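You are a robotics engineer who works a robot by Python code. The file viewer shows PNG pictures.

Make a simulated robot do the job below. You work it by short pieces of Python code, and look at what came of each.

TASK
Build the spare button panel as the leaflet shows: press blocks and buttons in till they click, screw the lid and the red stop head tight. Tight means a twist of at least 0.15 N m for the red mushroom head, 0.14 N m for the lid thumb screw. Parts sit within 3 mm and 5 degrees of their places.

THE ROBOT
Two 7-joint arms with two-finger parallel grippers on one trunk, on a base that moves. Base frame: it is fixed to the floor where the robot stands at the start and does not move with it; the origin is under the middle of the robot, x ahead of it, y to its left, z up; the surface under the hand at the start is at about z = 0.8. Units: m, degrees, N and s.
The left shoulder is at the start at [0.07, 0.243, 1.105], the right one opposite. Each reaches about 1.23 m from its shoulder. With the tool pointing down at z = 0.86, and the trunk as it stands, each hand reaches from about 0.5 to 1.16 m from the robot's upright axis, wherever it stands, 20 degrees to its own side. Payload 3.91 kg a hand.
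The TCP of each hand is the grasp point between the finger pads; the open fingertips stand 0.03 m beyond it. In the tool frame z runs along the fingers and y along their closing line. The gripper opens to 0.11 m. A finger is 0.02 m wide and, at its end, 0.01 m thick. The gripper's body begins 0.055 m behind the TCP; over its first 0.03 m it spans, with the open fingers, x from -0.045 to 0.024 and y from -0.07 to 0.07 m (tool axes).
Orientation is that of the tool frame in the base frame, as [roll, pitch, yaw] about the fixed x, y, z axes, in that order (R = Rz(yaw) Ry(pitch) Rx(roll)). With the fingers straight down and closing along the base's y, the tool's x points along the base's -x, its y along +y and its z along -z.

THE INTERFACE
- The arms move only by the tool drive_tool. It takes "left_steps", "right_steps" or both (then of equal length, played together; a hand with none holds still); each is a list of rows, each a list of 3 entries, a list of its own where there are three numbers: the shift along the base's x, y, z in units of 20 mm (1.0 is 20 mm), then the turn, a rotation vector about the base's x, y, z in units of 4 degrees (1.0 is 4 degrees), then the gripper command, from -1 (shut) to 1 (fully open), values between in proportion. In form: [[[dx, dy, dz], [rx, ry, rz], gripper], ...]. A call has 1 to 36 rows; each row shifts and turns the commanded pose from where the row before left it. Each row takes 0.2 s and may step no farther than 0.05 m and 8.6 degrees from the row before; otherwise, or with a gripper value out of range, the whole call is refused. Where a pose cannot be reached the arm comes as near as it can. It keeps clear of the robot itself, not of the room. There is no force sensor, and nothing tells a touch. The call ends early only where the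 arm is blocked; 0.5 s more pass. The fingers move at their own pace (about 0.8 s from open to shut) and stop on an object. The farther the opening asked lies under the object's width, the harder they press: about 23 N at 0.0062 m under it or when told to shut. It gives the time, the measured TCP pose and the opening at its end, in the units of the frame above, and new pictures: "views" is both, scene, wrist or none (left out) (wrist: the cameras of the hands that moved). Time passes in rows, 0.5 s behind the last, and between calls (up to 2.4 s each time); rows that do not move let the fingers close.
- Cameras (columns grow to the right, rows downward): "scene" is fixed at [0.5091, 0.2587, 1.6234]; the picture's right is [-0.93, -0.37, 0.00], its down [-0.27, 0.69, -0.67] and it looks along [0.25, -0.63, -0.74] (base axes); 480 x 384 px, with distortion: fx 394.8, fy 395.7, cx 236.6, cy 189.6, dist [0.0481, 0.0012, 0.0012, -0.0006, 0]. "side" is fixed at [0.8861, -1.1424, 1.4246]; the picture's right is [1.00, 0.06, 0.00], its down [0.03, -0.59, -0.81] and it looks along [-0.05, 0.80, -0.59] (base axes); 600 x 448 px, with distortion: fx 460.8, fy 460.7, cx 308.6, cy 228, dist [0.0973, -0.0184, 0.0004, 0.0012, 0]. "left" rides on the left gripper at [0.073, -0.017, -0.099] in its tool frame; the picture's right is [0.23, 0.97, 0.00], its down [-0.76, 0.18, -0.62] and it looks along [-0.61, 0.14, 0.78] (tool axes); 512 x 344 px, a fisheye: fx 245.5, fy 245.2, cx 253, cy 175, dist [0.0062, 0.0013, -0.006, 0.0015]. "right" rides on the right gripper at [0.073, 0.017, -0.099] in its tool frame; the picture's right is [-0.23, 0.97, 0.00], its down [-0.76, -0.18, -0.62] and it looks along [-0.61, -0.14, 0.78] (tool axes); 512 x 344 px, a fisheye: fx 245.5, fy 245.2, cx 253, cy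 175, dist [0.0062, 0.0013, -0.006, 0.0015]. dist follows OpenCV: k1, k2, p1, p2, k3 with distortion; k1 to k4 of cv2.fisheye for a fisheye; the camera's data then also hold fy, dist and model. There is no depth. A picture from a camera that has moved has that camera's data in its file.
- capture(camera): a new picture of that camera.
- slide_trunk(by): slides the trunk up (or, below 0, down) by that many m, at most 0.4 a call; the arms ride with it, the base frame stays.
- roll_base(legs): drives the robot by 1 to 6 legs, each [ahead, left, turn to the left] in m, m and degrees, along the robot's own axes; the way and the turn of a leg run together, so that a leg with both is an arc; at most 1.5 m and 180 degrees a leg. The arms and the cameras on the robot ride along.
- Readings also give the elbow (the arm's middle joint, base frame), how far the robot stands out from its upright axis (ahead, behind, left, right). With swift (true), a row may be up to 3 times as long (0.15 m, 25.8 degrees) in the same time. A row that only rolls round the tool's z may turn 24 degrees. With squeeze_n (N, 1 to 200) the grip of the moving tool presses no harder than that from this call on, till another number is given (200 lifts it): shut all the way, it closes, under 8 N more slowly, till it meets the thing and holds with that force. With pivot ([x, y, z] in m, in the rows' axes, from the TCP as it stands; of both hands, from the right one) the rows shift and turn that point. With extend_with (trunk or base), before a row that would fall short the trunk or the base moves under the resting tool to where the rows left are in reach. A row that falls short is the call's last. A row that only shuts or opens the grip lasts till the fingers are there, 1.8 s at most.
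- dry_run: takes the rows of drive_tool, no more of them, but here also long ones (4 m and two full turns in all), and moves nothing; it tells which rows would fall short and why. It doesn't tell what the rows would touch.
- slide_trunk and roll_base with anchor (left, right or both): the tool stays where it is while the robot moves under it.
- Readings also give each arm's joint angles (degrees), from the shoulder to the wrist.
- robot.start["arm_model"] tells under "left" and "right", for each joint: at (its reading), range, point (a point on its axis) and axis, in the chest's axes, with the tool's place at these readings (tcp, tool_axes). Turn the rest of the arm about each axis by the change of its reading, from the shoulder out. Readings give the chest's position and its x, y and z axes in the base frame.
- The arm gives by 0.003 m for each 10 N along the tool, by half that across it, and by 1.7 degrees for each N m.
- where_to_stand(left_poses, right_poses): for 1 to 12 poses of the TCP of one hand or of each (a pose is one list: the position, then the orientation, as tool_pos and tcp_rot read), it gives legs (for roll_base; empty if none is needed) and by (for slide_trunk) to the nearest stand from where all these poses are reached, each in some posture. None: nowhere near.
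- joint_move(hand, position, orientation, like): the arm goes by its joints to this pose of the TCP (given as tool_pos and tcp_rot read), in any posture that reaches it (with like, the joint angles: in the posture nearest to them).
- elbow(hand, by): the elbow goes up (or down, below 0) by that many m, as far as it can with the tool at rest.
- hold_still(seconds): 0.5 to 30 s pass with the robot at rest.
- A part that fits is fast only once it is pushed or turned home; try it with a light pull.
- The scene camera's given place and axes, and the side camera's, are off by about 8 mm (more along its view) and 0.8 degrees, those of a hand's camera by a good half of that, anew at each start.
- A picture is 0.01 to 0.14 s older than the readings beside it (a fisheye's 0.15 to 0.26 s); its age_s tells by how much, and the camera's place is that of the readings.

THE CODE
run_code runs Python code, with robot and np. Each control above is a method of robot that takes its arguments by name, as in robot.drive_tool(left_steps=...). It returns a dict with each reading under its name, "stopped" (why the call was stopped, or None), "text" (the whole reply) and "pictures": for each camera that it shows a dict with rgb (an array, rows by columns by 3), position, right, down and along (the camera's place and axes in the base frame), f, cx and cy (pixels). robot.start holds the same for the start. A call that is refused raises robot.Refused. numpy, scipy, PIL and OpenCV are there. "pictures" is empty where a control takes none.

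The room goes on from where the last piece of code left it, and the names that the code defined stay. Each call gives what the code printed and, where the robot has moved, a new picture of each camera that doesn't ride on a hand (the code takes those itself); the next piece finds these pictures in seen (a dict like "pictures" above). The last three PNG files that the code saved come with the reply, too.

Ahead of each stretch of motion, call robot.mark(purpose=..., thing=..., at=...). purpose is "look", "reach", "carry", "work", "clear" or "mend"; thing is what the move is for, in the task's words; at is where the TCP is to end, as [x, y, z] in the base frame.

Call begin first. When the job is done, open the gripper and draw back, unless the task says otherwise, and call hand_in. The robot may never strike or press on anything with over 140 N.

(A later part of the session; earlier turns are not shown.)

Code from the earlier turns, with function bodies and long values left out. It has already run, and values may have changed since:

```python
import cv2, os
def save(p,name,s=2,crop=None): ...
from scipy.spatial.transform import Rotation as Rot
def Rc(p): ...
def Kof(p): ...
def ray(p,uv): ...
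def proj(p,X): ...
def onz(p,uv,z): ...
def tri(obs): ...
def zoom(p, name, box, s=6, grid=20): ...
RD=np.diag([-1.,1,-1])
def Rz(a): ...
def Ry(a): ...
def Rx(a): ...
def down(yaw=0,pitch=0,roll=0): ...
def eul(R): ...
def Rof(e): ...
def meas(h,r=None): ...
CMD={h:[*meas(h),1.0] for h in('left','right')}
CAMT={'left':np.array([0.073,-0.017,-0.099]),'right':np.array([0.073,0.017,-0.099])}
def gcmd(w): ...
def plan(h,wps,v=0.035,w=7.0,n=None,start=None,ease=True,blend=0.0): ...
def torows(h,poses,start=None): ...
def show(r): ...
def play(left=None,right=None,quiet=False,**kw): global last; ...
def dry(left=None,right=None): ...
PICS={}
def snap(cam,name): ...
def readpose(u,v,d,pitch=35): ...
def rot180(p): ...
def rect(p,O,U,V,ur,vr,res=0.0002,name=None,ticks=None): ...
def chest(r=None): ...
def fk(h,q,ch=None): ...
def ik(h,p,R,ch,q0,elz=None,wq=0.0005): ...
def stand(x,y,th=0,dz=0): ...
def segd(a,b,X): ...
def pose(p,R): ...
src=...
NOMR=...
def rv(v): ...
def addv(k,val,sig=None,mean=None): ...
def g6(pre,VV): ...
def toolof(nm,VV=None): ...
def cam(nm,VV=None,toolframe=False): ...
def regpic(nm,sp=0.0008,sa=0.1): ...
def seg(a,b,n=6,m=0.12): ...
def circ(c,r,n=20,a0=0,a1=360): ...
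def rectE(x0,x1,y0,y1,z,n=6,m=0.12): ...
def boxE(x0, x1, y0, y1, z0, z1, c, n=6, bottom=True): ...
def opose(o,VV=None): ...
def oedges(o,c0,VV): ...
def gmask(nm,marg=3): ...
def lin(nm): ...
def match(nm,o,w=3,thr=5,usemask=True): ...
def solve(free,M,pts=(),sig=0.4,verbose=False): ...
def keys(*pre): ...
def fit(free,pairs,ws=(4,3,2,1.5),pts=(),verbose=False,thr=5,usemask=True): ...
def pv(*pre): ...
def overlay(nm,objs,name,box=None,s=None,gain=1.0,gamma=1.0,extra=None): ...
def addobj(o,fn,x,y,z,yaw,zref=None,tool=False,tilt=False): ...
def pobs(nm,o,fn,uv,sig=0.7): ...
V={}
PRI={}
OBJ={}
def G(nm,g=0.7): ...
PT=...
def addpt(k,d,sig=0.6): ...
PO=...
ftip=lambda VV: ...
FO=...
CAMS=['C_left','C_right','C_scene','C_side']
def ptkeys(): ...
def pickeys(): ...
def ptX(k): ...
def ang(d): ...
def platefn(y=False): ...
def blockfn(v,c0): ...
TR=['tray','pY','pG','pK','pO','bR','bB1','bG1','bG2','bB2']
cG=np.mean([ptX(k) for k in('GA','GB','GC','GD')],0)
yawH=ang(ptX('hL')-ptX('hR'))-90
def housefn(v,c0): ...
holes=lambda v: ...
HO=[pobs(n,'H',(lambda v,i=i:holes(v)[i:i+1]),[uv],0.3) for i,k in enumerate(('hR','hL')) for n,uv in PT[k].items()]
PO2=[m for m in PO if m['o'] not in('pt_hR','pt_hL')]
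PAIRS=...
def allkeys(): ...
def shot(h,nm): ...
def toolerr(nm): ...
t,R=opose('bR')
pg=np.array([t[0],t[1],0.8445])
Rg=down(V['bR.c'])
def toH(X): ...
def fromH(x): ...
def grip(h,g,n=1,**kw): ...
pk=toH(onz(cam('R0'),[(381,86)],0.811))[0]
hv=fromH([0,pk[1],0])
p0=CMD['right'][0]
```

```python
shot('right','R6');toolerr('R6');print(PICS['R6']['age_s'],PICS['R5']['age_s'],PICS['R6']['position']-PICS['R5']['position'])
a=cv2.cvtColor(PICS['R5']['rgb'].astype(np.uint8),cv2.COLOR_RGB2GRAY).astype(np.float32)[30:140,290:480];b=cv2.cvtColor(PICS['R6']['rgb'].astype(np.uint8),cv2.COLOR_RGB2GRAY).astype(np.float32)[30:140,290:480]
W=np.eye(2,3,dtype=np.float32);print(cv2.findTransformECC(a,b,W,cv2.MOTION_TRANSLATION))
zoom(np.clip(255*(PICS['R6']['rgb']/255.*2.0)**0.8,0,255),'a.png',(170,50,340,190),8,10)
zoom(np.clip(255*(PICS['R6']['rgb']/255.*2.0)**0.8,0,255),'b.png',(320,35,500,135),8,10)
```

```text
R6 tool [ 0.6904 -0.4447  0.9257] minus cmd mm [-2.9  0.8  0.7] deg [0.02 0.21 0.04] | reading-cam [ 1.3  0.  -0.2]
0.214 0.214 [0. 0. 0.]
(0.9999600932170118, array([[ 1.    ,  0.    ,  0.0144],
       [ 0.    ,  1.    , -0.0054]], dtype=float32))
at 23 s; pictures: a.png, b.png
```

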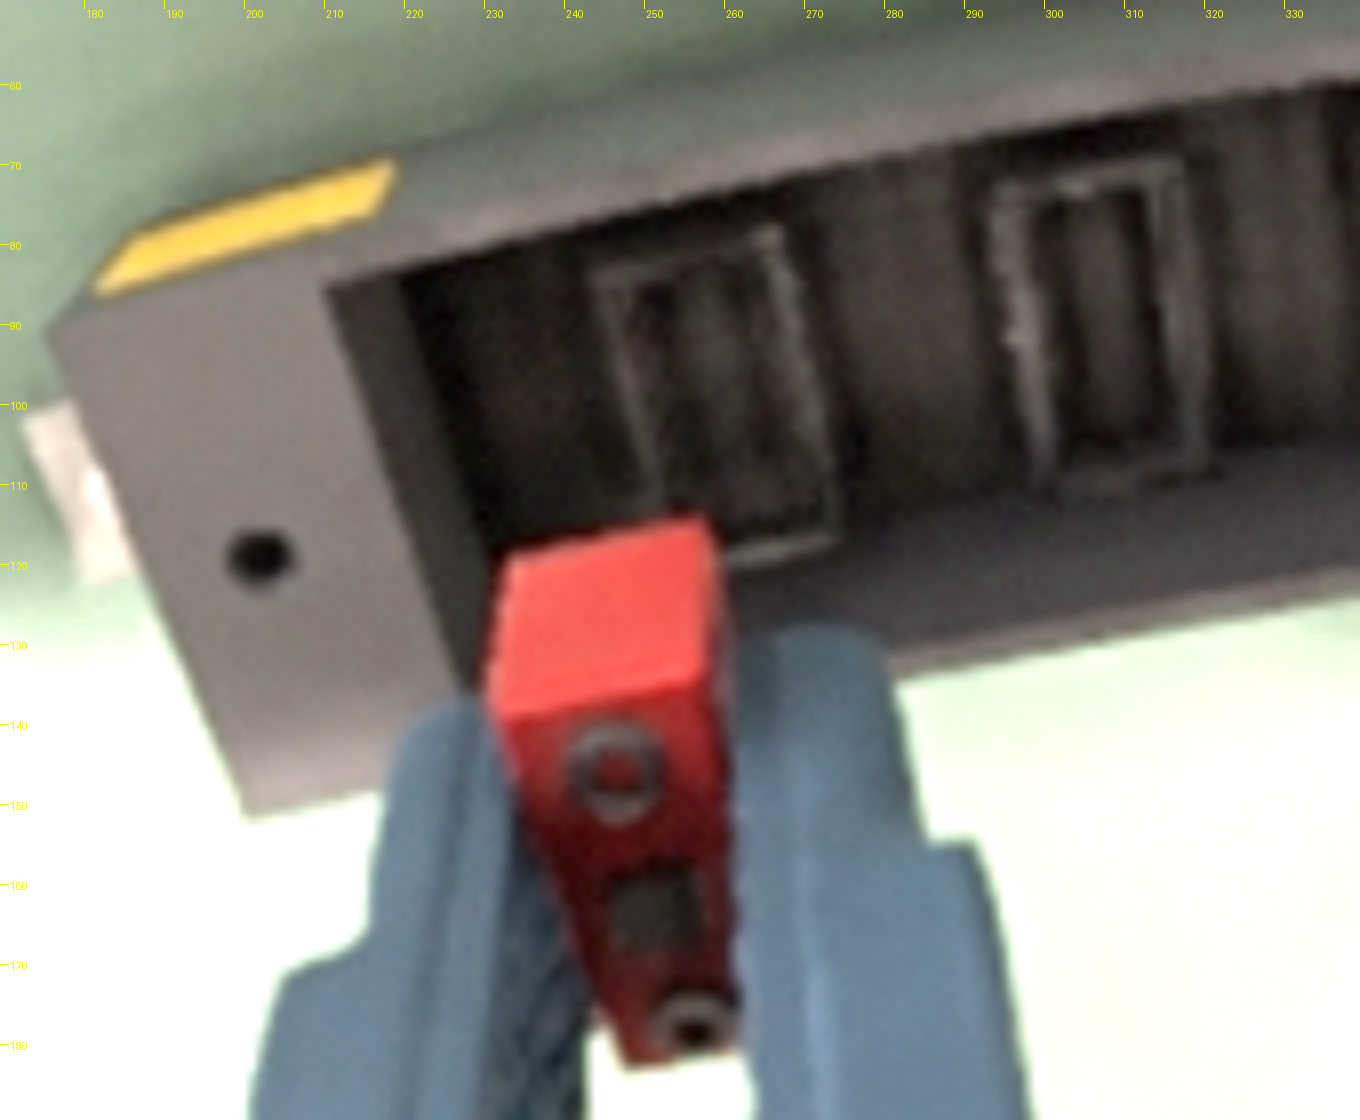

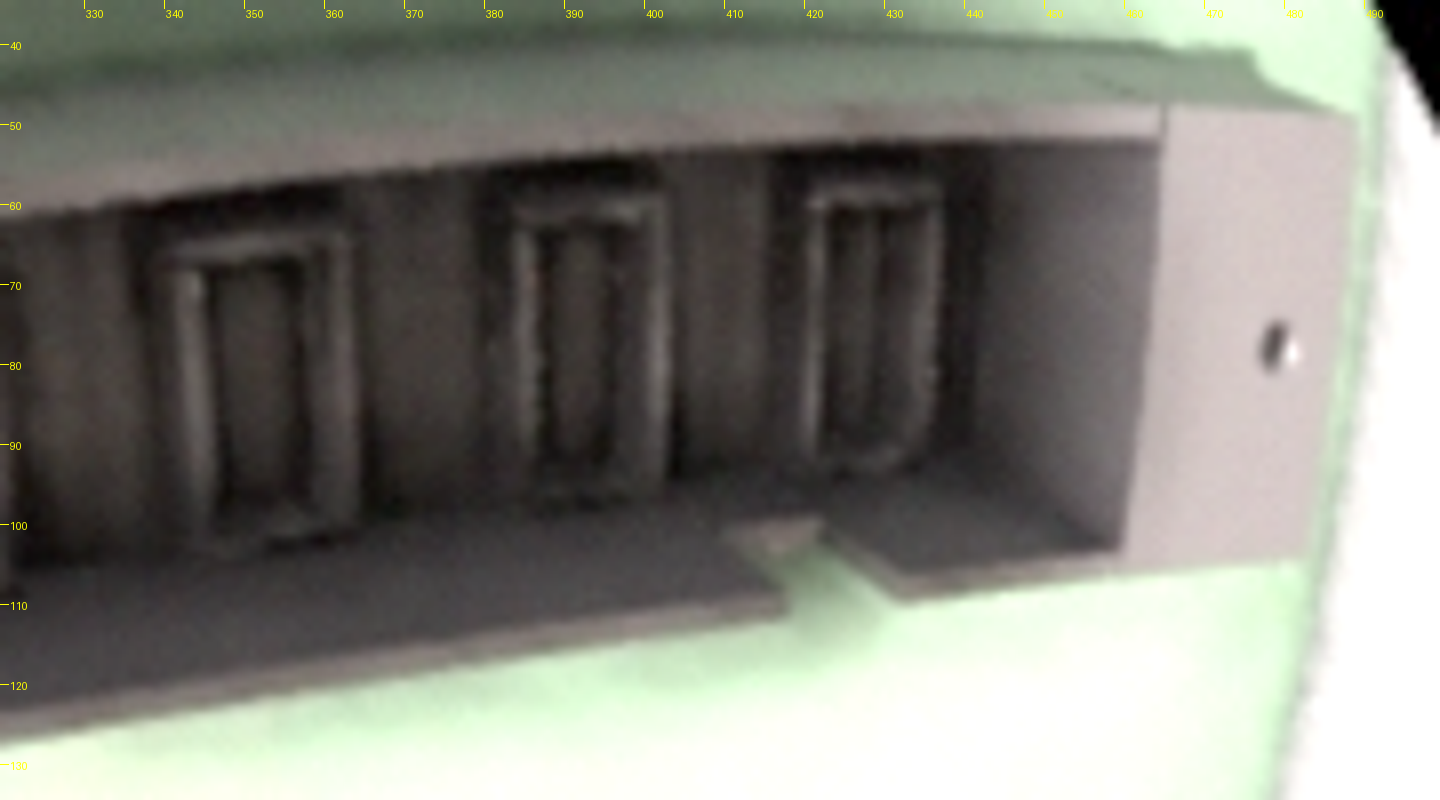

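```python
def opose(o,VV=None):
    VV=V if VV is None else VV; t,e=g6(o,VV); ob=OBJ[o]
    if ob.get('zref'): t=t+np.array([0,0,VV[ob['zref']]])
    R=Rz(e[2])@Ry(e[1])@Rx(e[0])
    if ob.get('flip'): R=RD@R
    if ob.get('parent'):
        tp,Rp=opose(ob['parent'],VV); return tp+Rp@t,Rp@R
    return t,R
s2=src[src.index('def match('):src.index('def solve(')].replace("s2=s[2:-2]\n","s2=s[2:-2]\n    if OBJ[o].get('ridge'):\n        from scipy.ndimage import gaussian_filter1d\n        G=np.maximum(0,-OBJ[o]['ridge']*gaussian_filter1d(pr.mean(2),3.5,axis=1,order=2,mode='nearest')*60)[:,2:-2]\n")
exec(s2)
def regpic(nm,sp=0.0006,sa=0.08,wc=1.0):
    p=PICS[nm];h=p['cam'];R=Rc(p)@NOMR[h].T;t=p['position']-R@CAMT[h]
    dt=(p['tp']-t);dr=Rot.from_matrix(p['tR']@R.T).as_rotvec(degrees=True)/2
    if 'cmd' in p and wc>0: dt=(dt+wc*(p['cmd'][0]+OFF[h]-t))/(2+wc)
    else: dt=dt/2;sp=0.0008
    for s,v in zip('xyz',dt): addv('P_%s.%s'%(nm,s),v,sp)
    for s,v in zip('abc',dr): addv('P_%s.%s'%(nm,s),v,sa)
OFF={'left':np.zeros(3),'right':np.array([-0.0003,0.0003,0.0006])}
for nm in('L0','LA','LB','L1','L2','R0','R1'): regpic(nm,wc=0)
for nm in('R2','R3','R6'): regpic(nm)
addv('Hd.li0',0.116);V['Hd.h']=0.038;PRI['Hd.h']=(0.038,0.002)
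def housefn(v,c0):
    w,l,wi=v['Hd.w'],v['Hd.l'],v['Hd.wi']
    E=[seg((-w,s*l,0),(w,s*l,0),8) for s in(1,-1)]
    E+=[seg((-wi,y,0),(wi,y,0),8) for y in(v['Hd.li'],-v['Hd.li0'])]
    if c0[0]<0.02: E+=[seg((w,-0.14,0),(w,0.06,0),16,0),seg((w,0.1,0),(w,0.14,0),4,0),seg((-wi,-0.11,0),(-wi,0.1,0),16,0)]
    else: E+=[seg((-w,-0.14,0),(-w,0.14,0),18,0),seg((w,-0.14,0),(w,0.06,0),16,0)]
    return E
OBJ['H']['fn']=housefn
KY=[0.081,0.039,-0.002,-0.0445,-0.089]
for i,y in enumerate(KY): addv('Kd.y%d'%(i+1),y)
addv('Kd.x',0.004);addv('Kd.l',0.017);addv('Kd.w',0.0085);addv('Kd.z',-0.029)
def pockfn(v,c0):
    E=[]
    for i in range(1,6): y=v['Kd.y%d'%i];E+=rectE(v['Kd.x']-v['Kd.l'],v['Kd.x']+v['Kd.l'],y-v['Kd.w'],y+v['Kd.w'],v['Kd.z'],6,0.15)
    return E
OBJ['K']=dict(fn=pockfn,parent='H',ridge=1)
def pcorn(i): return lambda v:np.array([(v['Kd.x']+sx*v['Kd.l'],v['Kd.y%d'%i]+sy*v['Kd.w'],v['Kd.z']) for sx,sy in((-1,-1),(-1,1),(1,1),(1,-1))])
KO=[pobs('R6','H',pcorn(4),[(294.5,73),(316,70),(319.5,108),(299.5,111)],1),pobs('R6','H',pcorn(3),[(342,66.3),(362,64.3),(363,99.5),(344.5,103)],1),
pobs('R6','H',pcorn(2),[(385,60.5),(402,59.3),(402,95.5),(385.3,97)],1),pobs('R6','H',pcorn(1),[(421.5,58.8),(436.3,58),(434.5,91.5),(421,92.7)],1),
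pobs('R6','H',lambda v:pcorn(5)(v)[:3],[(244.3,83.5),(266,78.5),(273,116.7)],1)]
HO+=[pobs('R6','H',holes,[(202,119),(479.6,77.8)],0.3)]
HO+=[pobs('R6','H',lambda v:np.array([(v['Hd.w'],-v['Hd.l'],0),(-v['Hd.wi'],-v['Hd.li0'],0),(-v['Hd.wi'],v['Hd.li'],0),(v['Hd.wi'],v['Hd.li'],0),(v['Hd.w'],v['Hd.l'],0),(-v['Hd.w'],v['Hd.l'],0)]),[(200.3,152),(210,85.5),(464.5,52),(459.5,103.3),(482.7,104.3),(489,49)],0.6)]
solve(keys('P_R6','Kd','Hd.li0'),[],HO+KO)
PICS['R6']['excl']=[(228,110,264,186)]
PAIRS+=[('R6','H'),('R6','K'),('R0','K')]+[('R3',o) for o in('tray','pO','pY','bR')]
def allkeys(): return keys(*CAMS,'F','Z.tray',*TR,'PLd','B','H','Hd','Kd')+ptkeys()+pickeys()
fit(allkeys(),PAIRS,ws=(3,2,1.5),pts=PO2+FO+HO+KO,thr=3)
pv(*CAMS,'F','Z',*TR,'PLd','B','H','Hd','Kd');toolerr('R2');toolerr('R3');toolerr('R6')
overlay('R6',['H','K'],'a.png',(165,30,500,160),4.2,gain=2);overlay('R0',['H','K'],'b.png',gain=1.5);overlay('L2',['H','K'],'c.png',(0,10,100,80),gain=1.)
```

```text
C_left x=-16.48(0.48) y=0.87(0.45) z=11.80(1.59) a=-0.01(0.15) b=0.24(0.22) c=-0.03(0.10)
C_right x=-0.51(0.25) y=1.95(0.23) z=5.58(1.57) a=0.60(0.05) b=0.02(0.07) c=0.31(0.08)
C_scene x=5.15(1.79) y=3.50(1.48) z=8.29(2.63) a=-1.24(0.10) b=-0.07(0.08) c=-0.11(0.08)
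C_side x=8.67(1.39) y=9.19(0.99) z=-5.18(2.05) a=-0.41(0.07) b=-0.35(0.08) c=-0.02(0.08)
F z=25.92(1.57) w=9.49(0.09)
Z table=802.00(0.00) tray=809.64(1.57)
tray w=114.81(0.19) l=110.00(0.16) x=927.95(0.47) y=-630.37(0.41) c=-18.66(0.08)
pY x=932.48(0.46) y=-565.53(0.39) c=54.99(0.30)
pG x=920.88(0.47) y=-631.83(0.42) c=7.96(0.42)
pK x=913.32(0.50) y=-701.63(0.47) c=-54.64(0.44)
pO x=826.54(0.41) y=-675.18(0.41) c=-152.43(0.36)
bR x=863.39(0.40) y=-548.75(0.35) c=-37.40(0.26)
bB1 x=858.71(0.40) y=-598.14(0.37) c=-105.90(0.39)
bG1 x=980.69(0.54) y=-655.95(0.48) c=-106.30(0.59)
bG2 x=1020.34(0.58) y=-649.01(0.50) c=-102.79(0.55)
bB2 x=1043.86(0.59) y=-586.42(0.50) c=-125.79(0.63)
PLd t=3.44(0.10) r=11.40(0.05) x0=30.80(0.10) x1=16.92(0.11) w=14.86(0.06) wy=19.10(0.09) x1y=17.64(0.17)
B l=15.48(0.04) w=6.76(0.03) h=21.54(0.11)
H x=702.30(0.44) y=-355.93(0.41) c=-6.09(0.09) z=840.49(1.56)
Hd w=29.50(0.16) l=146.01(0.24) h=38.00(2.00) wi=25.91(0.18) li=107.92(0.26) hy=133.22(0.27) hx=-0.16(0.21) li0=117.83(0.23)
Kd y1=84.29(0.42) y2=42.43(0.34) y3=0.37(0.26) y4=-42.12(0.21) y5=-85.84(0.20) x=6.01(0.24) l=17.91(0.07) w=9.27(0.06) z=-27.42(0.45)
R2 tool [ 0.8448 -0.5442  0.9492] minus cmd mm [-0.2  0.8 -0.8] deg [ 0.12 -0.18  0.1 ] | reading-cam [ 0.4 -0.3  1.9]
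R3 tool [ 0.8637 -0.5498  0.8449] minus cmd mm [-0.3 -0.1  0.4] deg [ 0.04  0.21 -0.24] | reading-cam [-0.6  0.4 -0.1]
R6 tool [ 0.6928 -0.4458  0.9258] minus cmd mm [-0.4 -0.3  0.8] deg [ 0.07  0.15 -0.15] | reading-cam [-1.1  1.1 -0.3]
at 23 s; pictures: a.png, b.png, c.png
```

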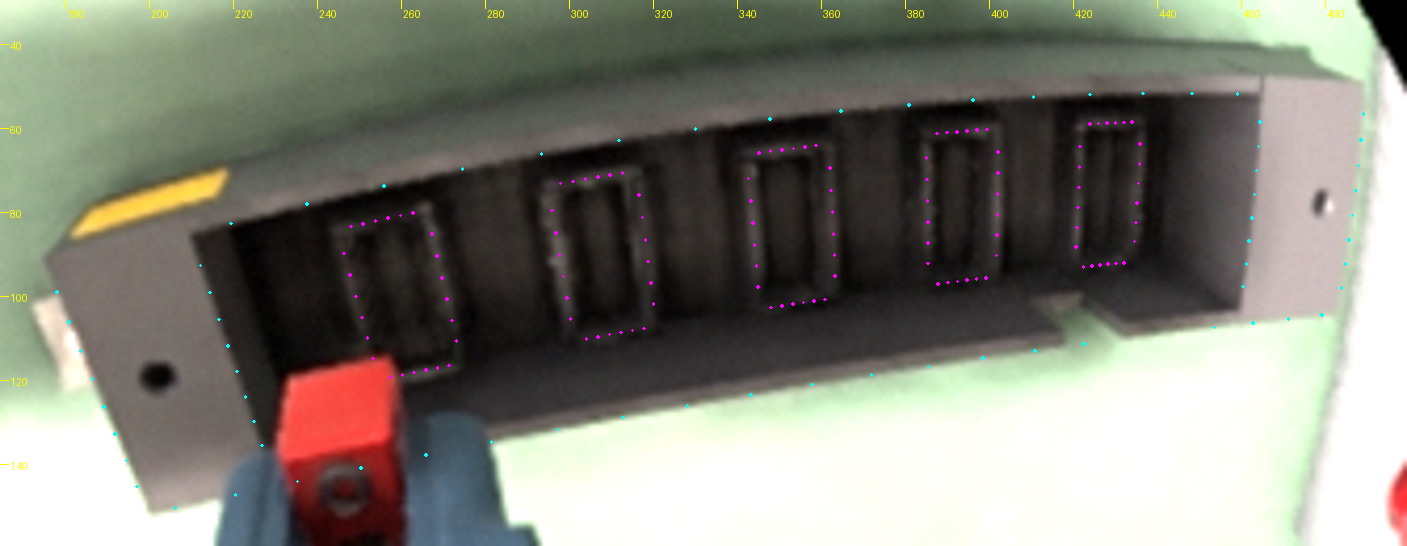

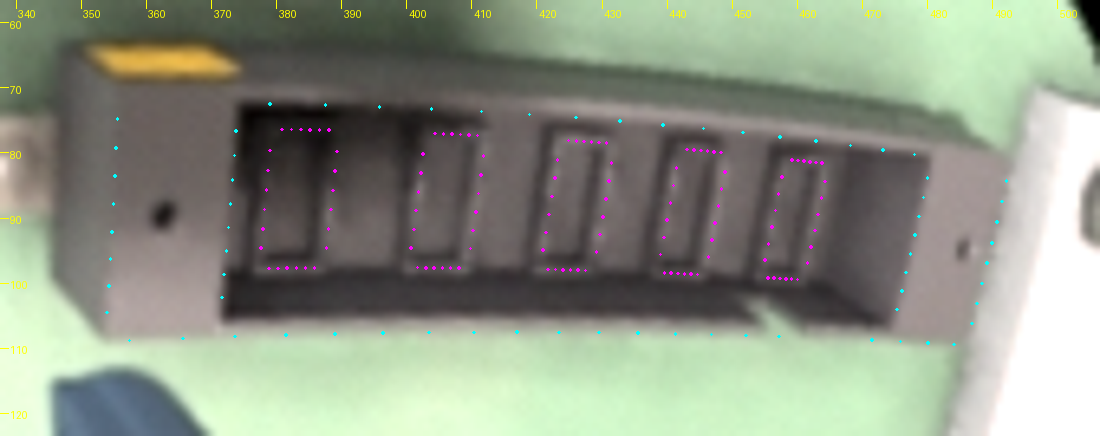

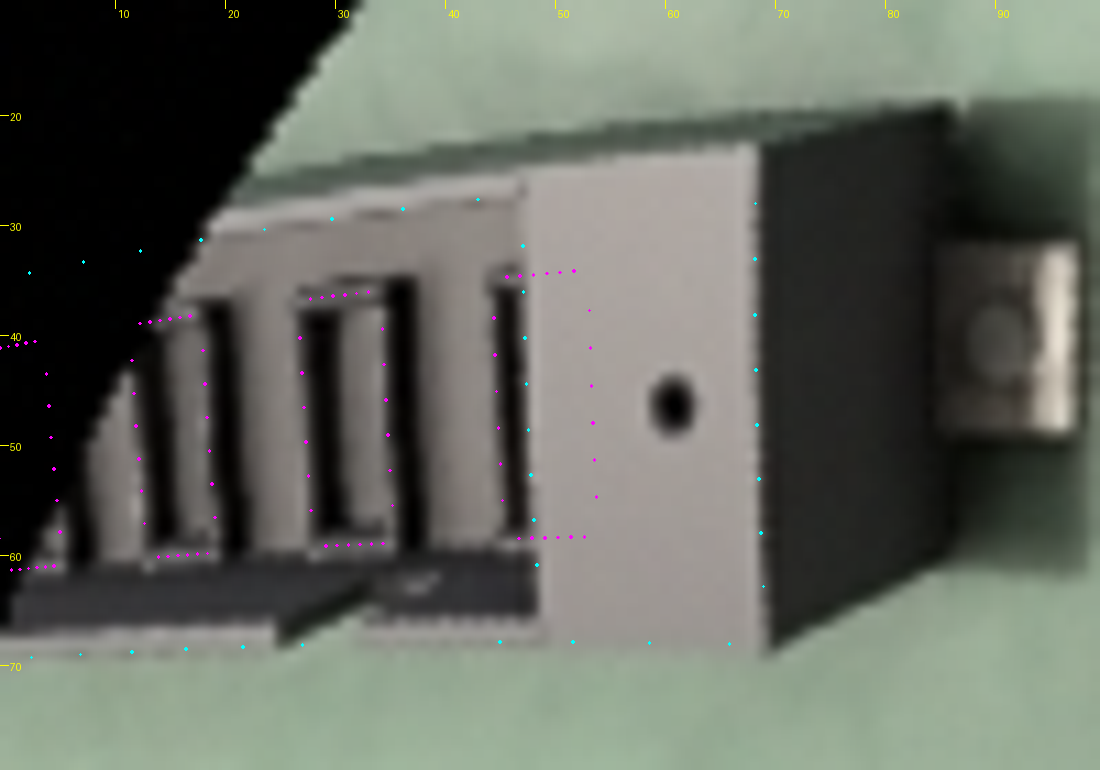

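```python
def inhand(nm,fn,z,o='held',x=0,yaw=0,free=('x','y','z','c','b'),sz=0.0006,ws=(4,3,2,1.5),thr=5):
    addobj(o,fn,x,0,z,yaw,tool=True,tilt=True);OBJ[o]['flip']=True;PRI[o+'.z']=(z,sz);PRI[o+'.b']=(0,1.5);PRI[o+'.a']=(0,1.0)
    ex=PICS[nm].pop('excl',None)
    fit([o+'.'+k for k in free],[(nm,o)],ws=ws,usemask=False,thr=thr)
    if ex: PICS[nm]['excl']=ex
    pv(o)
def heldblock(v,c0):
    l,w,h=v['B.l'],v['B.w'],v['B.h']
    return [seg((-l,-w,0),(-l,w,0),8),seg((-l,-w,h),(-l,w,h),6),seg((l,-w,h),(l,w,h),6),seg((-l,-w,0),(-l,-w,h),6),seg((-l,w,0),(-l,w,h),6),seg((-l,-w,h),(l,-w,h),10),seg((-l,w,h),(l*0.3,w,h),6)]
inhand('R6',heldblock,0.0353)
overlay('R6',['held'],'a.png',gain=1.6)
```

```text
held x=0.71(0.22) y=0.04(0.11) c=0.87(0.37) z=34.30(0.36) a=0.00(0.00) b=2.66(0.30)
at 23 s; pictures: a.png
```

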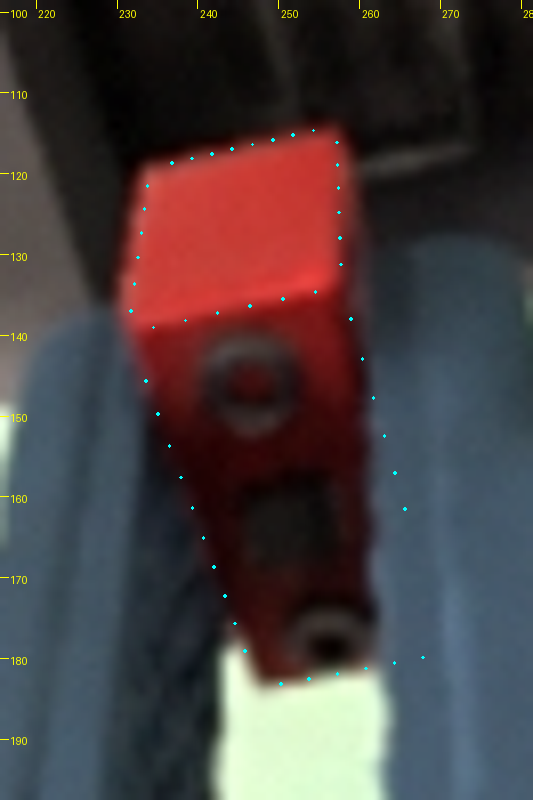

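```python
def pocket(i): return fromH([V['Kd.x'],V['Kd.y%d'%i],V['Kd.z']])
RH=down(V['H.c'])
hx=np.array([0.0003,0,0.0352])
tgt=pocket(5)-RH@hx-OFF['right']+[0,0,0.003];print(tgt)
play(right=plan('right',[(tgt+[0,0,0.04],RH,None),(tgt,None,None)],v=0.02,blend=0.5))
shot('right','R7');PICS['R7']['excl']=[(228,110,264,186)]
fit(keys('P_R7'),[('R7','H'),('R7','K')],ws=(4,3,2,1.5),thr=3);toolerr('R7')
t,R=toolof('R7');print('block bottom vs pocket',toH(t+R@hx)-toH(pocket(5)))
overlay('R7',['H','K'],'a.png',(130,50,500,230),4,gain=2)
```

```text
[ 0.6998 -0.4423  0.8507]
t 24.4 stopped None
  left [0.7448 0.0191 1.0118] [-179.7, 0.1, 173.5] gap 0.1098 err mm [2.3 1.  0.2] deg [0. 0. 0.] q [97.0, 61.3, -85.1, 126.6, -81.0, 96.3, -120.3]
  right [ 0.6997 -0.4424  0.8528] [-180.0, -0.3, 173.8] gap 0.0132 err mm [-0.1 -0.1  2.1] deg [ 0.   0.3 -0.1] q [99.4, 55.4, -108.2, 132.2, -93.3, 78.5, -97.9]
R7 tool [ 0.6984 -0.4427  0.8552] minus cmd mm [-1.4 -0.4  4.6] deg [ 0.22  0.27 -0.07] | reading-cam [ 1.3  0.3 -2.4]
block bottom vs pocket [-0.0012 -0.0007  0.007 ]
at 24 s; pictures: scene, side, a.png
```

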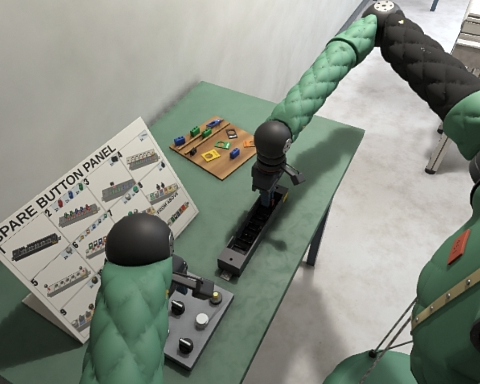

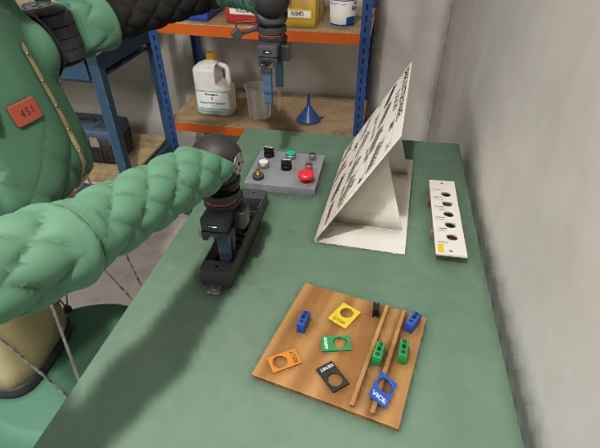

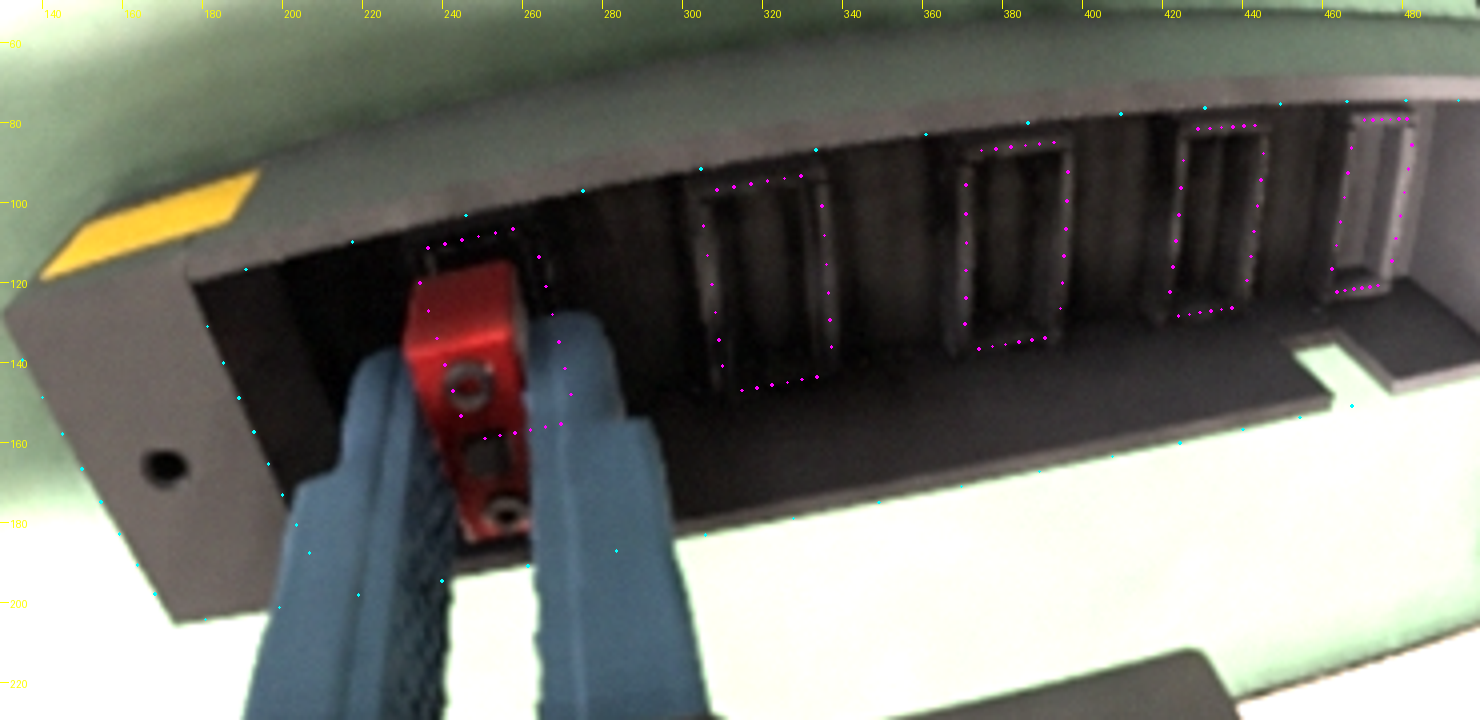

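```python
shot('right','R8');PICS['R8']['excl']=[(228,110,264,186)]
print(PICS['R8']['position']-PICS['R7']['position'],PICS['R8']['age_s'],PICS['R7']['age_s'])
def shift(n1,n2,box):
    a,b=[cv2.cvtColor(PICS[n]['rgb'].astype(np.uint8),cv2.COLOR_RGB2GRAY).astype(np.float32)[box[1]:box[3],box[0]:box[2]] for n in(n1,n2)]
    W=np.eye(2,3,dtype=np.float32);cc,W=cv2.findTransformECC(a,b,W,cv2.MOTION_TRANSLATION);return round(cc,4),W[:,2]
print(shift('R7','R8',(330,60,490,180)))
fit(keys('P_R8'),[('R8','H'),('R8','K')],ws=(4,3,2,1.5),thr=3);toolerr('R8')
t,R=toolof('R8');print('block bottom vs pocket',toH(t+R@hx)-toH(pocket(5)))
print(PICS['R8']['position']-Rc(PICS['R8'])@NOMR['right'].T@CAMT['right']-CMD['right'][0])
```

```text
[0. 0. 0.] 0.217 0.217
(1.0, array([-0.006 ,  0.0063], dtype=float32))
R8 tool [ 0.6984 -0.4427  0.8552] minus cmd mm [-1.4 -0.4  4.6] deg [ 0.23  0.27 -0.06] | reading-cam [ 1.3  0.3 -2.4]
block bottom vs pocket [-0.0012 -0.0007  0.007 ]
[ 0.     -0.0008  0.0003]
at 24 s; pictures: none, as the robot has not moved
```

```python
r=robot.hold_still(seconds=0.5);last=r;show(r)
shot('right','R8');PICS['R8']['excl']=[(228,110,264,186)]
print(shift('R7','R8',(330,60,490,180)))
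fit(keys('P_R8'),[('R8','H'),('R8','K')],ws=(4,3,2,1.5),thr=3);toolerr('R8')
t,R=toolof('R8');print('block bottom vs pocket',toH(t+R@hx)-toH(pocket(5)))
print(PICS['R8']['position']-Rc(PICS['R8'])@NOMR['right'].T@CAMT['right']-CMD['right'][0])
overlay('R8',['H','K'],'a.png',(130,50,500,230),4,gain=2)
```

```text
t 24.9 stopped None
  left [0.7449 0.019  1.0118] [-179.7, 0.1, 173.5] gap 0.1098 err mm [2.4 0.9 0.2] deg [0. 0. 0.] q [97.0, 61.3, -85.1, 126.6, -81.0, 96.3, -120.3]
  right [ 0.6995 -0.4425  0.8531] [179.9, -0.3, 173.8] gap 0.0132 err mm [-0.3 -0.2  2.4] deg [ 0.1  0.3 -0.1] q [99.4, 55.4, -108.2, 132.2, -93.2, 78.6, -97.9]
(0.9963, array([2.8699, 2.8051], dtype=float32))
R8 tool [ 0.6989 -0.4425  0.8513] minus cmd mm [-0.9 -0.3  0.6] deg [ 0.23  0.23 -0.06] | reading-cam [0.6 0.  1.8]
block bottom vs pocket [-0.0007 -0.0005  0.003 ]
[-0.0001 -0.0009  0.0005]
at 25 s; pictures: scene, side, a.png
```

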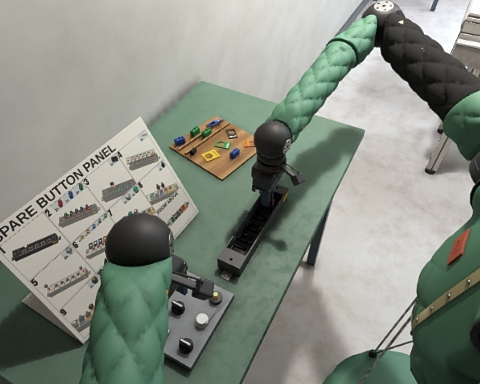

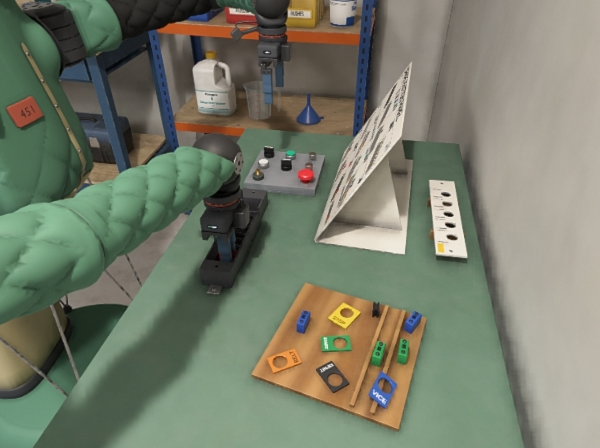

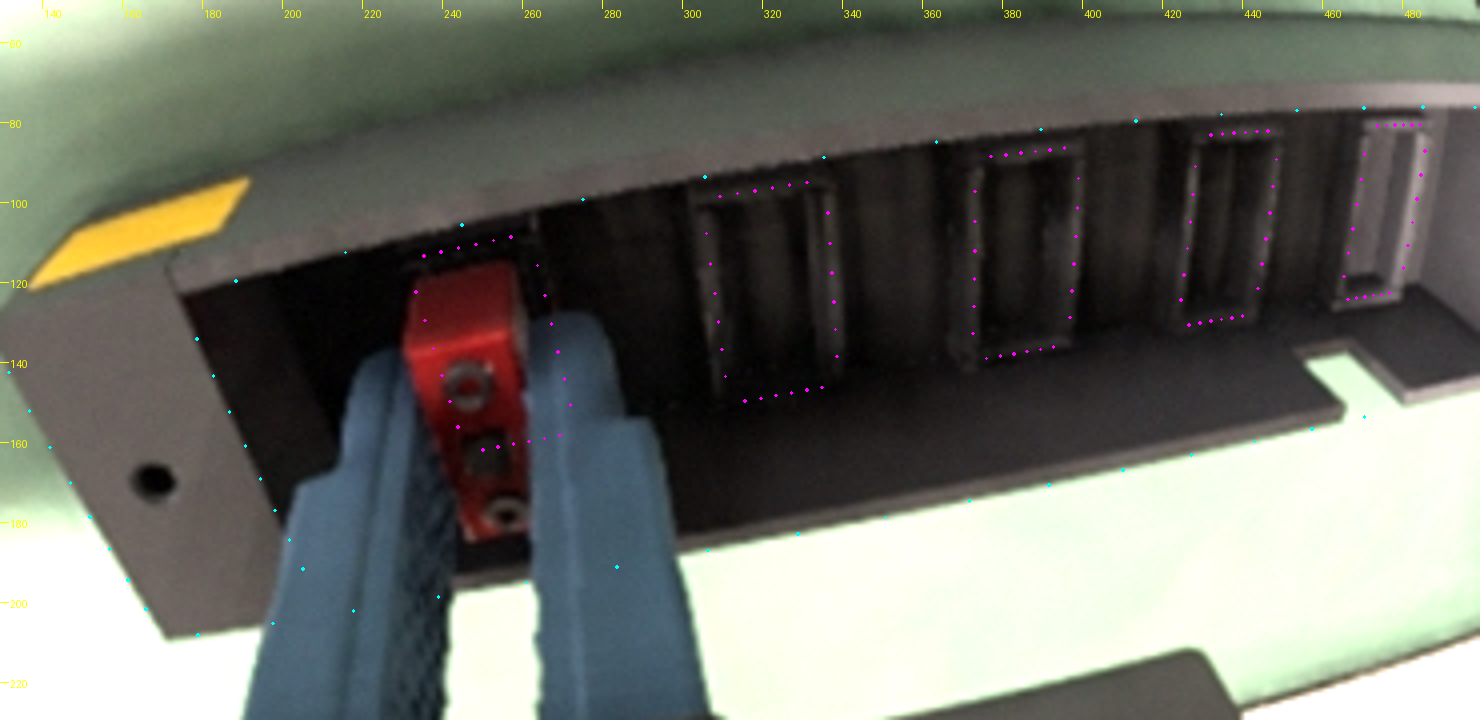

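```python
regpic('R3',sp=0.004,sa=0.2);regpic('R6',sp=0.004,sa=0.3);regpic('R8')
solve(keys('P_R3','P_R6'),[],[m for m in HO+KO if m['nm']=='R6'])
fit(keys('P_R3','P_R6','P_R8'),[pp for pp in PAIRS if pp[0] in('R3','R6')]+[('R8','H'),('R8','K')],thr=3)
PAIRS+=[('R8','H'),('R8','K')]
HO+=[pobs('R8','H',lambda v:holes(v)[:1],[(167.8,169.8)],0.3)]
fit(allkeys(),PAIRS,ws=(2,1.5),pts=PO2+FO+HO+KO,thr=3)
pv(*CAMS,'F','Z','bR','H','Hd','Kd');[toolerr(n) for n in('R2','R3','R6','R8')]
inhand('R8',heldblock,0.035)
t,R=toolof('R8');print('block bottom vs pocket',toH(t+R@hx)-toH(pocket(5)))
```

```text
C_left x=-16.12(0.48) y=1.13(0.45) z=12.02(1.59) a=0.09(0.15) b=0.06(0.22) c=-0.00(0.11)
C_right x=-0.46(0.25) y=1.83(0.23) z=5.66(1.57) a=0.55(0.06) b=0.00(0.07) c=0.31(0.08)
C_scene x=5.66(1.81) y=2.28(1.47) z=9.49(2.65) a=-1.18(0.10) b=-0.08(0.08) c=-0.12(0.08)
C_side x=8.70(1.45) y=9.34(1.04) z=-5.12(2.07) a=-0.42(0.07) b=-0.35(0.08) c=-0.06(0.08)
F z=26.01(1.57) w=9.50(0.09)
Z table=802.00(0.00) tray=810.05(1.57)
bR x=863.87(0.46) y=-549.01(0.39) c=-37.45(0.26)
H x=703.19(0.46) y=-356.34(0.42) c=-6.23(0.09) z=841.02(1.56)
Hd w=29.54(0.16) l=145.89(0.24) h=38.00(2.00) wi=25.91(0.17) li=107.81(0.26) hy=133.09(0.25) hx=-0.32(0.19) li0=117.76(0.22)
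Kd y1=84.51(0.39) y2=42.69(0.32) y3=0.69(0.25) y4=-41.79(0.20) y5=-85.72(0.21) x=6.21(0.24) l=17.86(0.06) w=9.30(0.04) z=-27.83(0.37)
R2 tool [ 0.8453 -0.5446  0.9494] minus cmd mm [ 0.3  0.4 -0.6] deg [ 0.1  -0.18  0.08] | reading-cam [-0.1  0.1  1.7]
R3 tool [ 0.8641 -0.55    0.8452] minus cmd mm [ 0.2 -0.4  0.7] deg [-0.14  0.06 -0.23] | reading-cam [-1.   0.6 -0.4]
R6 tool [ 0.693  -0.4459  0.9264] minus cmd mm [-0.2 -0.4  1.4] deg [-0.06 -0.14 -0.34] | reading-cam [-1.3  1.2 -0.9]
R8 tool [ 0.6997 -0.4428  0.8518] minus cmd mm [-0.1 -0.5  1.1] deg [ 0.17  0.21 -0.17] | reading-cam [-0.2  0.3  1.3]
held x=0.49(0.27) y=-0.40(0.15) c=0.49(0.57) z=33.65(0.43) a=0.00(0.00) b=-1.40(0.40)
block bottom vs pocket [-0.0008 -0.0005  0.0034]
at 25 s; pictures: none, as the robot has not moved
```

```python
def go(h,wps,dwell=2,**kw):
    pk={k:kw.pop(k) for k in('v','w','n','ease','blend') if k in kw}
    pl=plan(h,wps,**pk); pl=pl+[pl[-1]]*dwell
    return play(**{h:pl},**kw)
def show(r):
    print('t',r['time_s'],'stopped',r['stopped'])
    for h in ACT:
        p,R=meas(h,r); e=Rot.from_matrix(R@CMD[h][1].T).as_rotvec(degrees=True)
        print(' ',h,p,'gap',r[h+'_finger_gap'],'err mm',np.round((p-CMD[h][0])*1e3,1),'deg',np.round(e,1),'q',np.round(r[h+'_joint angles']),'elb',r[h+'_elbow'])
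ACT=['right']
def locH(nm,h='right',extra=('K',),wc=1.0,sp=0.0006,excl=None,ws=(4,3,2,1.5)):
    p=snap(h,nm);regpic(nm,sp=sp,wc=wc)
    if wc==0: 
        for s in 'xyz': PRI['P_%s.%s'%(nm,s)]=(V['P_%s.%s'%(nm,s)],0.002)
        for s in 'abc': PRI['P_%s.%s'%(nm,s)]=(V['P_%s.%s'%(nm,s)],0.2)
    p['excl']=excl if excl is not None else [(228,110,264,186)]
    fit(keys('P_'+nm),[(nm,o) for o in('H',)+tuple(extra)],ws=ws,thr=3);toolerr(nm);return toolof(nm)
p0=CMD['right'][0]+Rz(V['H.c'])@np.array([0.0008,0.0005,0])
robot.mark(purpose='work',thing='red contact block',at=list(p0-[0,0,0.015]))
go('right',[(p0-[0,0,0.002],None,None),(p0-[0,0,0.015],None,None)],v=0.004,ease=False)
t,R=locH('R9',wc=0);print('block bottom vs pocket',toH(t+R@hx)-toH(pocket(5)))
print(shift('R8','R9',(236,135,260,184)))
overlay('R9',['H','K'],'a.png',(130,50,500,250),4,gain=2)
```

```text
t 26.2 stopped None
  right [ 0.7    -0.4428  0.8435] gap 0.0132 err mm [-0.6 -1.   7.8] deg [-0.1  0.2 -0.1] q [  98.   55. -108.  132.  -94.   78.  -98.] elb [0.539, -0.9075, 1.1423]
R9 tool [ 0.6999 -0.4421  0.8429] minus cmd mm [-0.7 -0.3  7.2] deg [ 0.05  0.01 -0.17] | reading-cam [ 0.1 -0.7  0.6]
block bottom vs pocket [-0.0005  0.0001 -0.0055]
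(0.8446, array([0.3902, 0.1645], dtype=float32))
at 26 s; pictures: scene, side, a.png
```

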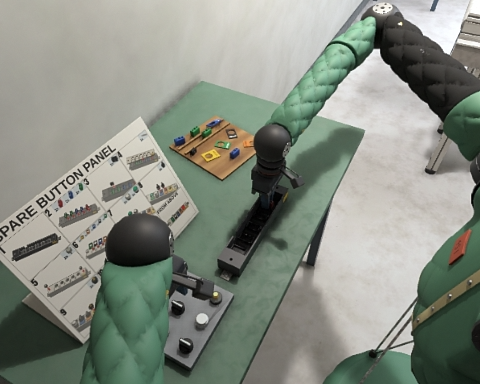

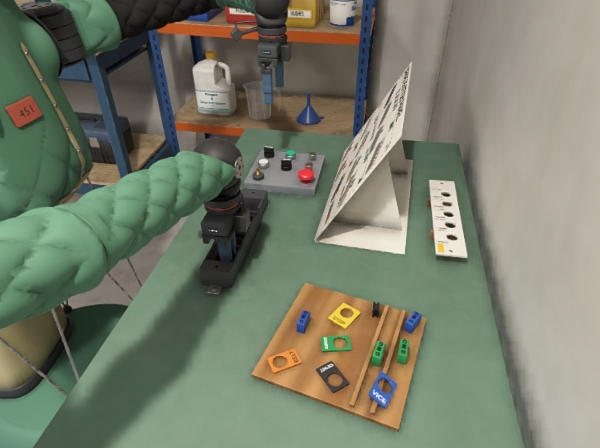

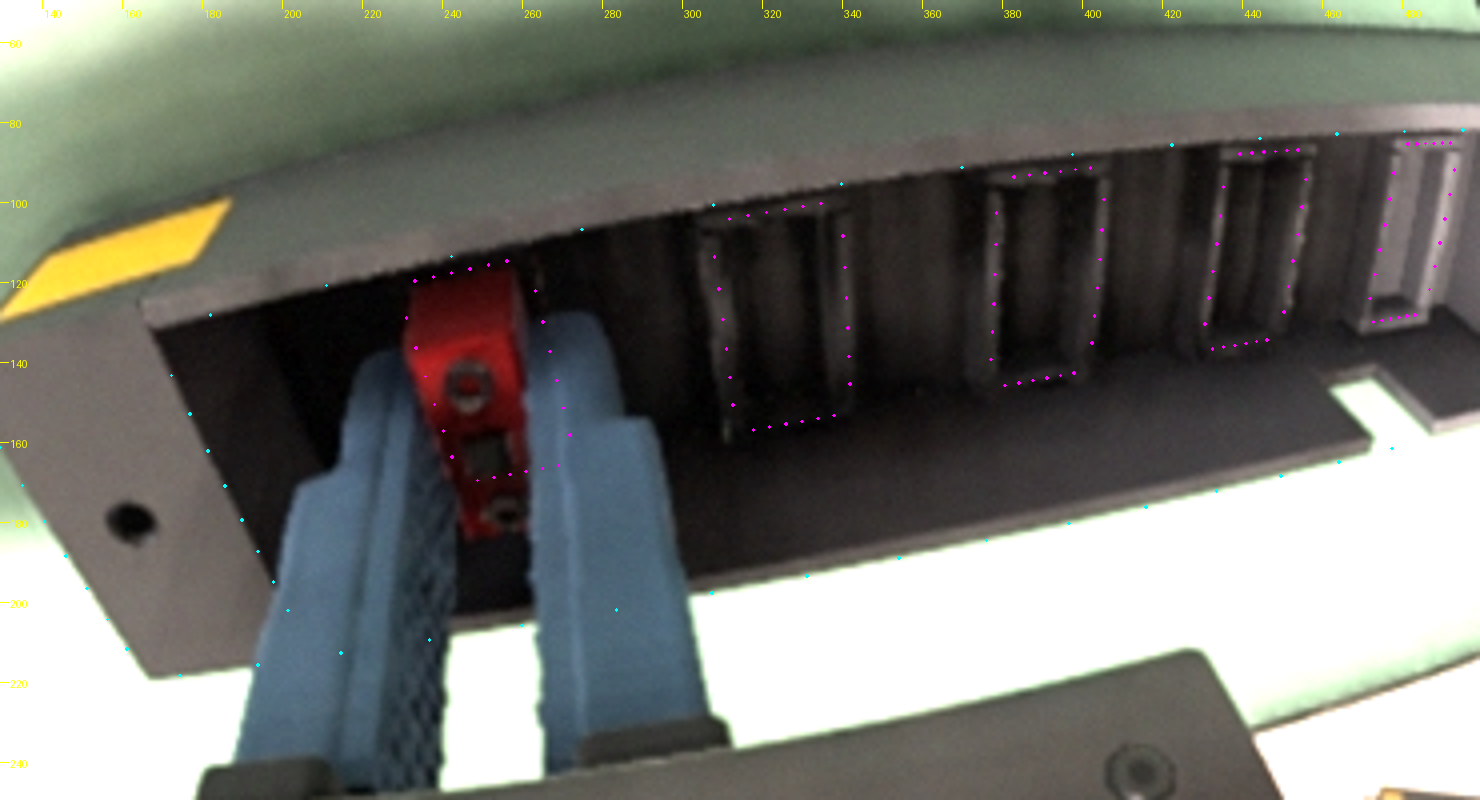

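```python
def onHplane(nm,uv,axis,val):
    c=cam(nm);t,R=opose('H');o=R.T@(c['position']-t);d=ray(c,uv)@R
    return o+d*((val-o[axis])/d[:,axis])[:,None]
print('floor from end wall',onHplane('R6',[(219.5,85),(229.5,110)],1,-V['Hd.li0']))
print('floor from far wall',onHplane('R6',[(370,98.5),(410,94.5),(440,90.5)],0,V['Hd.wi']))
print('table from end face',onHplane('L2',[(85.6,20),(86,59)],1,V['Hd.l']))
print('table from front face',onHplane('R6',[(350,40),(420,38.3)],0,-V['Hd.w']))
p1=CMD['right'][0]
go('right',[(p1-[0,0,0.003],None,None)],n=1)
t,R=locH('R10',wc=0);print('block bottom vs pocket',toH(t+R@hx)-toH(pocket(5)))
print(shift('R9','R10',(236,135,260,184)))
```

```text
floor from end wall [[-0.0151 -0.1178 -0.0333]
 [ 0.0142 -0.1178 -0.0413]]
floor from far wall [[ 0.0259  0.0191 -0.0335]
 [ 0.0259  0.0642 -0.0309]
 [ 0.0259  0.1066 -0.0332]]
table from end face [[-0.028   0.1459 -0.0375]
 [ 0.0276  0.1459 -0.0393]]
table from front face [[-0.0295  0.0099 -0.0531]
 [-0.0295  0.0825 -0.0411]]
t 26.9 stopped None
  right [ 0.7    -0.4428  0.8435] gap 0.0132 err mm [-0.6 -1.  10.8] deg [-0.1  0.1 -0.1] q [  98.   55. -108.  132.  -94.   78.  -98.] elb [0.5383, -0.9064, 1.1399]
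R10 tool [ 0.6998 -0.4422  0.8429] minus cmd mm [-0.8 -0.3 10.2] deg [ 0.04  0.04 -0.18] | reading-cam [ 0.2 -0.6  0.6]
block bottom vs pocket [-0.0005  0.0001 -0.0055]
(0.9923, array([-0.0883, -0.0361], dtype=float32))
at 27 s; pictures: scene, side
```

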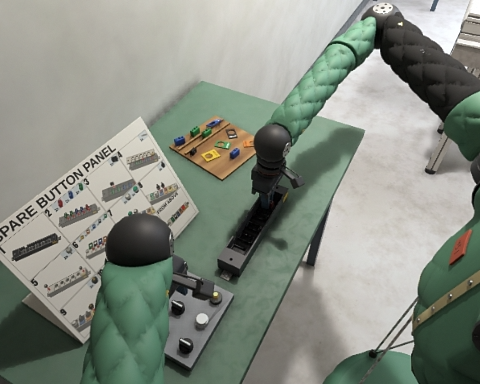

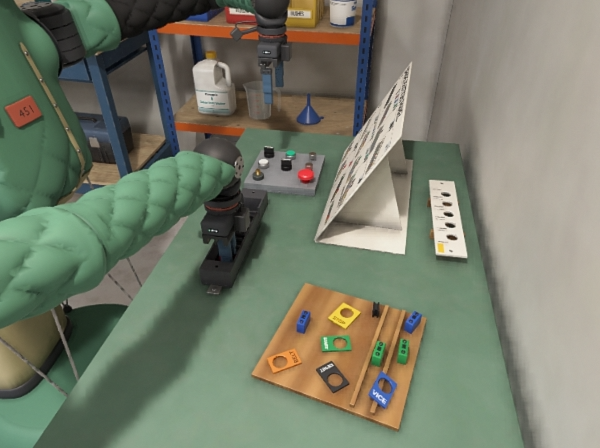

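```python
OFF['right']=np.array([-0.0003,-0.0003,0.0008])
p1=CMD['right'][0].copy();p1[2]=0.8429-0.0008+0.0016
go('right',[(p1,None,None)],n=2)
t,R=locH('R11',wc=0);print('block bottom vs pocket',toH(t+R@hx)-toH(pocket(5)))
print(shift('R10','R11',(236,135,260,184)),shift('R10','R11',(330,60,490,180)))
```

```text
t 27.8 stopped None
  right [ 0.7005 -0.441   0.844 ] gap 0.0132 err mm [-0.1  0.8  0.3] deg [ 0.1  0.5 -0.1] q [  98.   55. -108.  132.  -94.   78.  -98.] elb [0.5383, -0.9064, 1.1399]
R11 tool [ 0.7006 -0.4421  0.843 ] minus cmd mm [-0.  -0.2 -0.7] deg [ 0.16  0.49 -0.18] | reading-cam [-0.1  1.1  1. ]
block bottom vs pocket [-0.0001  0.0003 -0.0054]
(0.9888, array([ 0.0027, -0.0058], dtype=float32)) (0.9968, array([-0.2297, -1.014 ], dtype=float32))
at 28 s; pictures: scene, side
```

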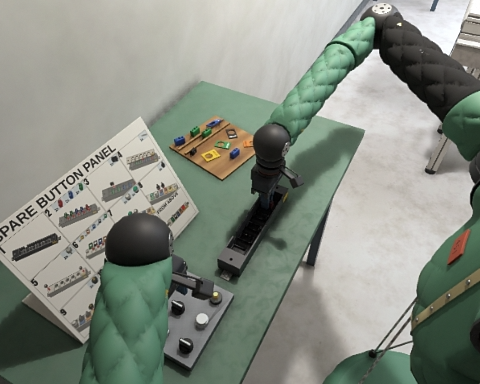

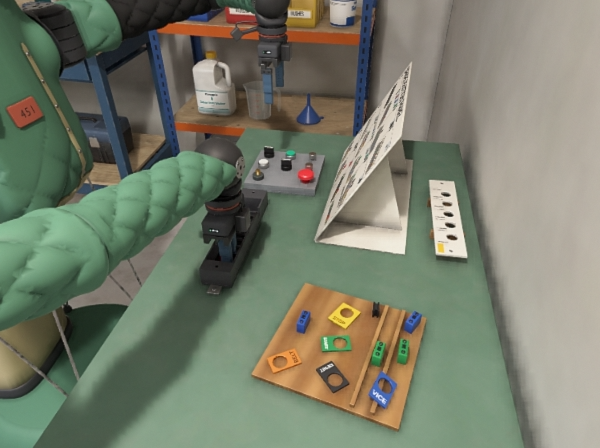

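```python
addv('Rl.l',0.105);addv('Rl.w',0.003);addv('Rl.h',0.005)
for k,e in(('rail1',[(386.7,305),(351.5,403.5)]),('rail2',[(403.3,310),(372,411)])):
    X=onz(cam('sd0'),e,0.815);print(X);addobj(k,lambda v,c0:boxE(-v['Rl.l'],v['Rl.l'],-v['Rl.w'],v['Rl.w'],0,v['Rl.h'],c0,14),*X.mean(0)[:2],None,ang(X[0]-X[1]),zref='Z.tray')
fit(keys('rail1','rail2','Rl'),[(n,o) for n in('R2','sd0','R0') for o in('rail1','rail2')],ws=(2,1.5,1.5));pv('rail1','rail2','Rl')
def release_to(h,gap,thing,zup,nxt,thing2,v=0.035):
    p,R,_=CMD[h]
    robot.mark(purpose='clear',thing=thing,at=[p[0],p[1],zup])
    grip(h,gcmd(gap),quiet=True)
    robot.mark(purpose='reach',thing=thing2,at=list(map(float,nxt[-1][0])))
    return go(h,[(np.r_[p[:2],zup],None,None)]+nxt,v=v,blend=0.9)
def blockgrasp(o):
    t,R=opose(o);return np.array([t[0],t[1],V['Z.tray']+0.0352])-OFF['right'],down(V[o+'.c'])
def slowend(h,wps,v=0.035,vend=0.014,dend=0.035,dwell=2,blend=0.9,w=7.0,**kw):
    # one flowing path whose last stretch is slow
    fine=plan(h,wps,v=v,w=w,n=400,ease=False,blend=blend)
    Pp=np.array([CMD[h][0]]+[f[0] for f in fine]);ds=np.linalg.norm(np.diff(Pp,axis=0),axis=1)
    Rs=[CMD[h][1]]+[f[1] for f in fine];da=np.array([np.degrees(Rot.from_matrix(Rs[i+1]@Rs[i].T).magnitude()) for i in range(400)])
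    s=np.cumsum(ds);rem=s[-1]-s
    vv=np.minimum(v,np.minimum(vend*0.6+0.55*s,np.where(rem<dend,vend*(0.5+0.5*rem/dend),vend+0.5*(rem-dend))))
    T=np.cumsum(np.maximum(ds/vv,da/w));n=int(np.ceil(T[-1]))
    pl=[fine[min(399,int(np.searchsorted(T,T[-1]*(i+1)/n)))] for i in range(n)];pl[-1]=fine[-1]
    return play(**{h:pl+[pl[-1]]*dwell},**kw)
def to_block(o,name,prev,gap=0.026,opengap=0.024):
    p,R,_=CMD['right'];pg,Rg=blockgrasp(o)
    robot.mark(purpose='clear',thing=prev,at=[p[0],p[1],0.9])
    grip('right',gcmd(opengap),quiet=True)
    robot.mark(purpose='reach',thing=name,at=list(map(float,pg)))
    slowend('right',[(np.r_[p[:2],0.905],None,None),(np.r_[pg[:2],0.9],Rg,gcmd(gap)),(pg,None,None)],blend=0.7)
to_block('bB1','blue contact block','red contact block')
shot('right','R12');toolerr('R12')
TR.remove('bR')
overlay('R12',TR,'a.png',(60,0,460,260),gamma=0.7)
```

```text
[[ 1.0053 -0.5445  0.815 ]
 [ 0.9383 -0.7416  0.815 ]]
[[ 1.0334 -0.5545  0.815 ]
 [ 0.967  -0.7512  0.815 ]]
Traceback (most recent call last):
  File "code34", line 5, in <module>
    fit(keys('rail1','rail2','Rl'),[(n,o) for n in('R2','sd0','R0') for o in('rail1','rail2')],ws=(2,1.5,1.5));pv('rail1','rail2','Rl')
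    ~~~^^^^^^^^^^^^^^^^^^^^^^^^^^^^^^^^^^^^^^^^^^^^^^^^^^^^^^^^^^^^^^^^^^^^^^^^^^^^^^^^^^^^^^^^^^^^^^^^^^^^^^^
IndexError: boolean index did not match indexed array along axis 0; size of axis is 105 but size of corresponding boolean axis is 84
at 28 s; pictures: none, as the robot has not moved
```

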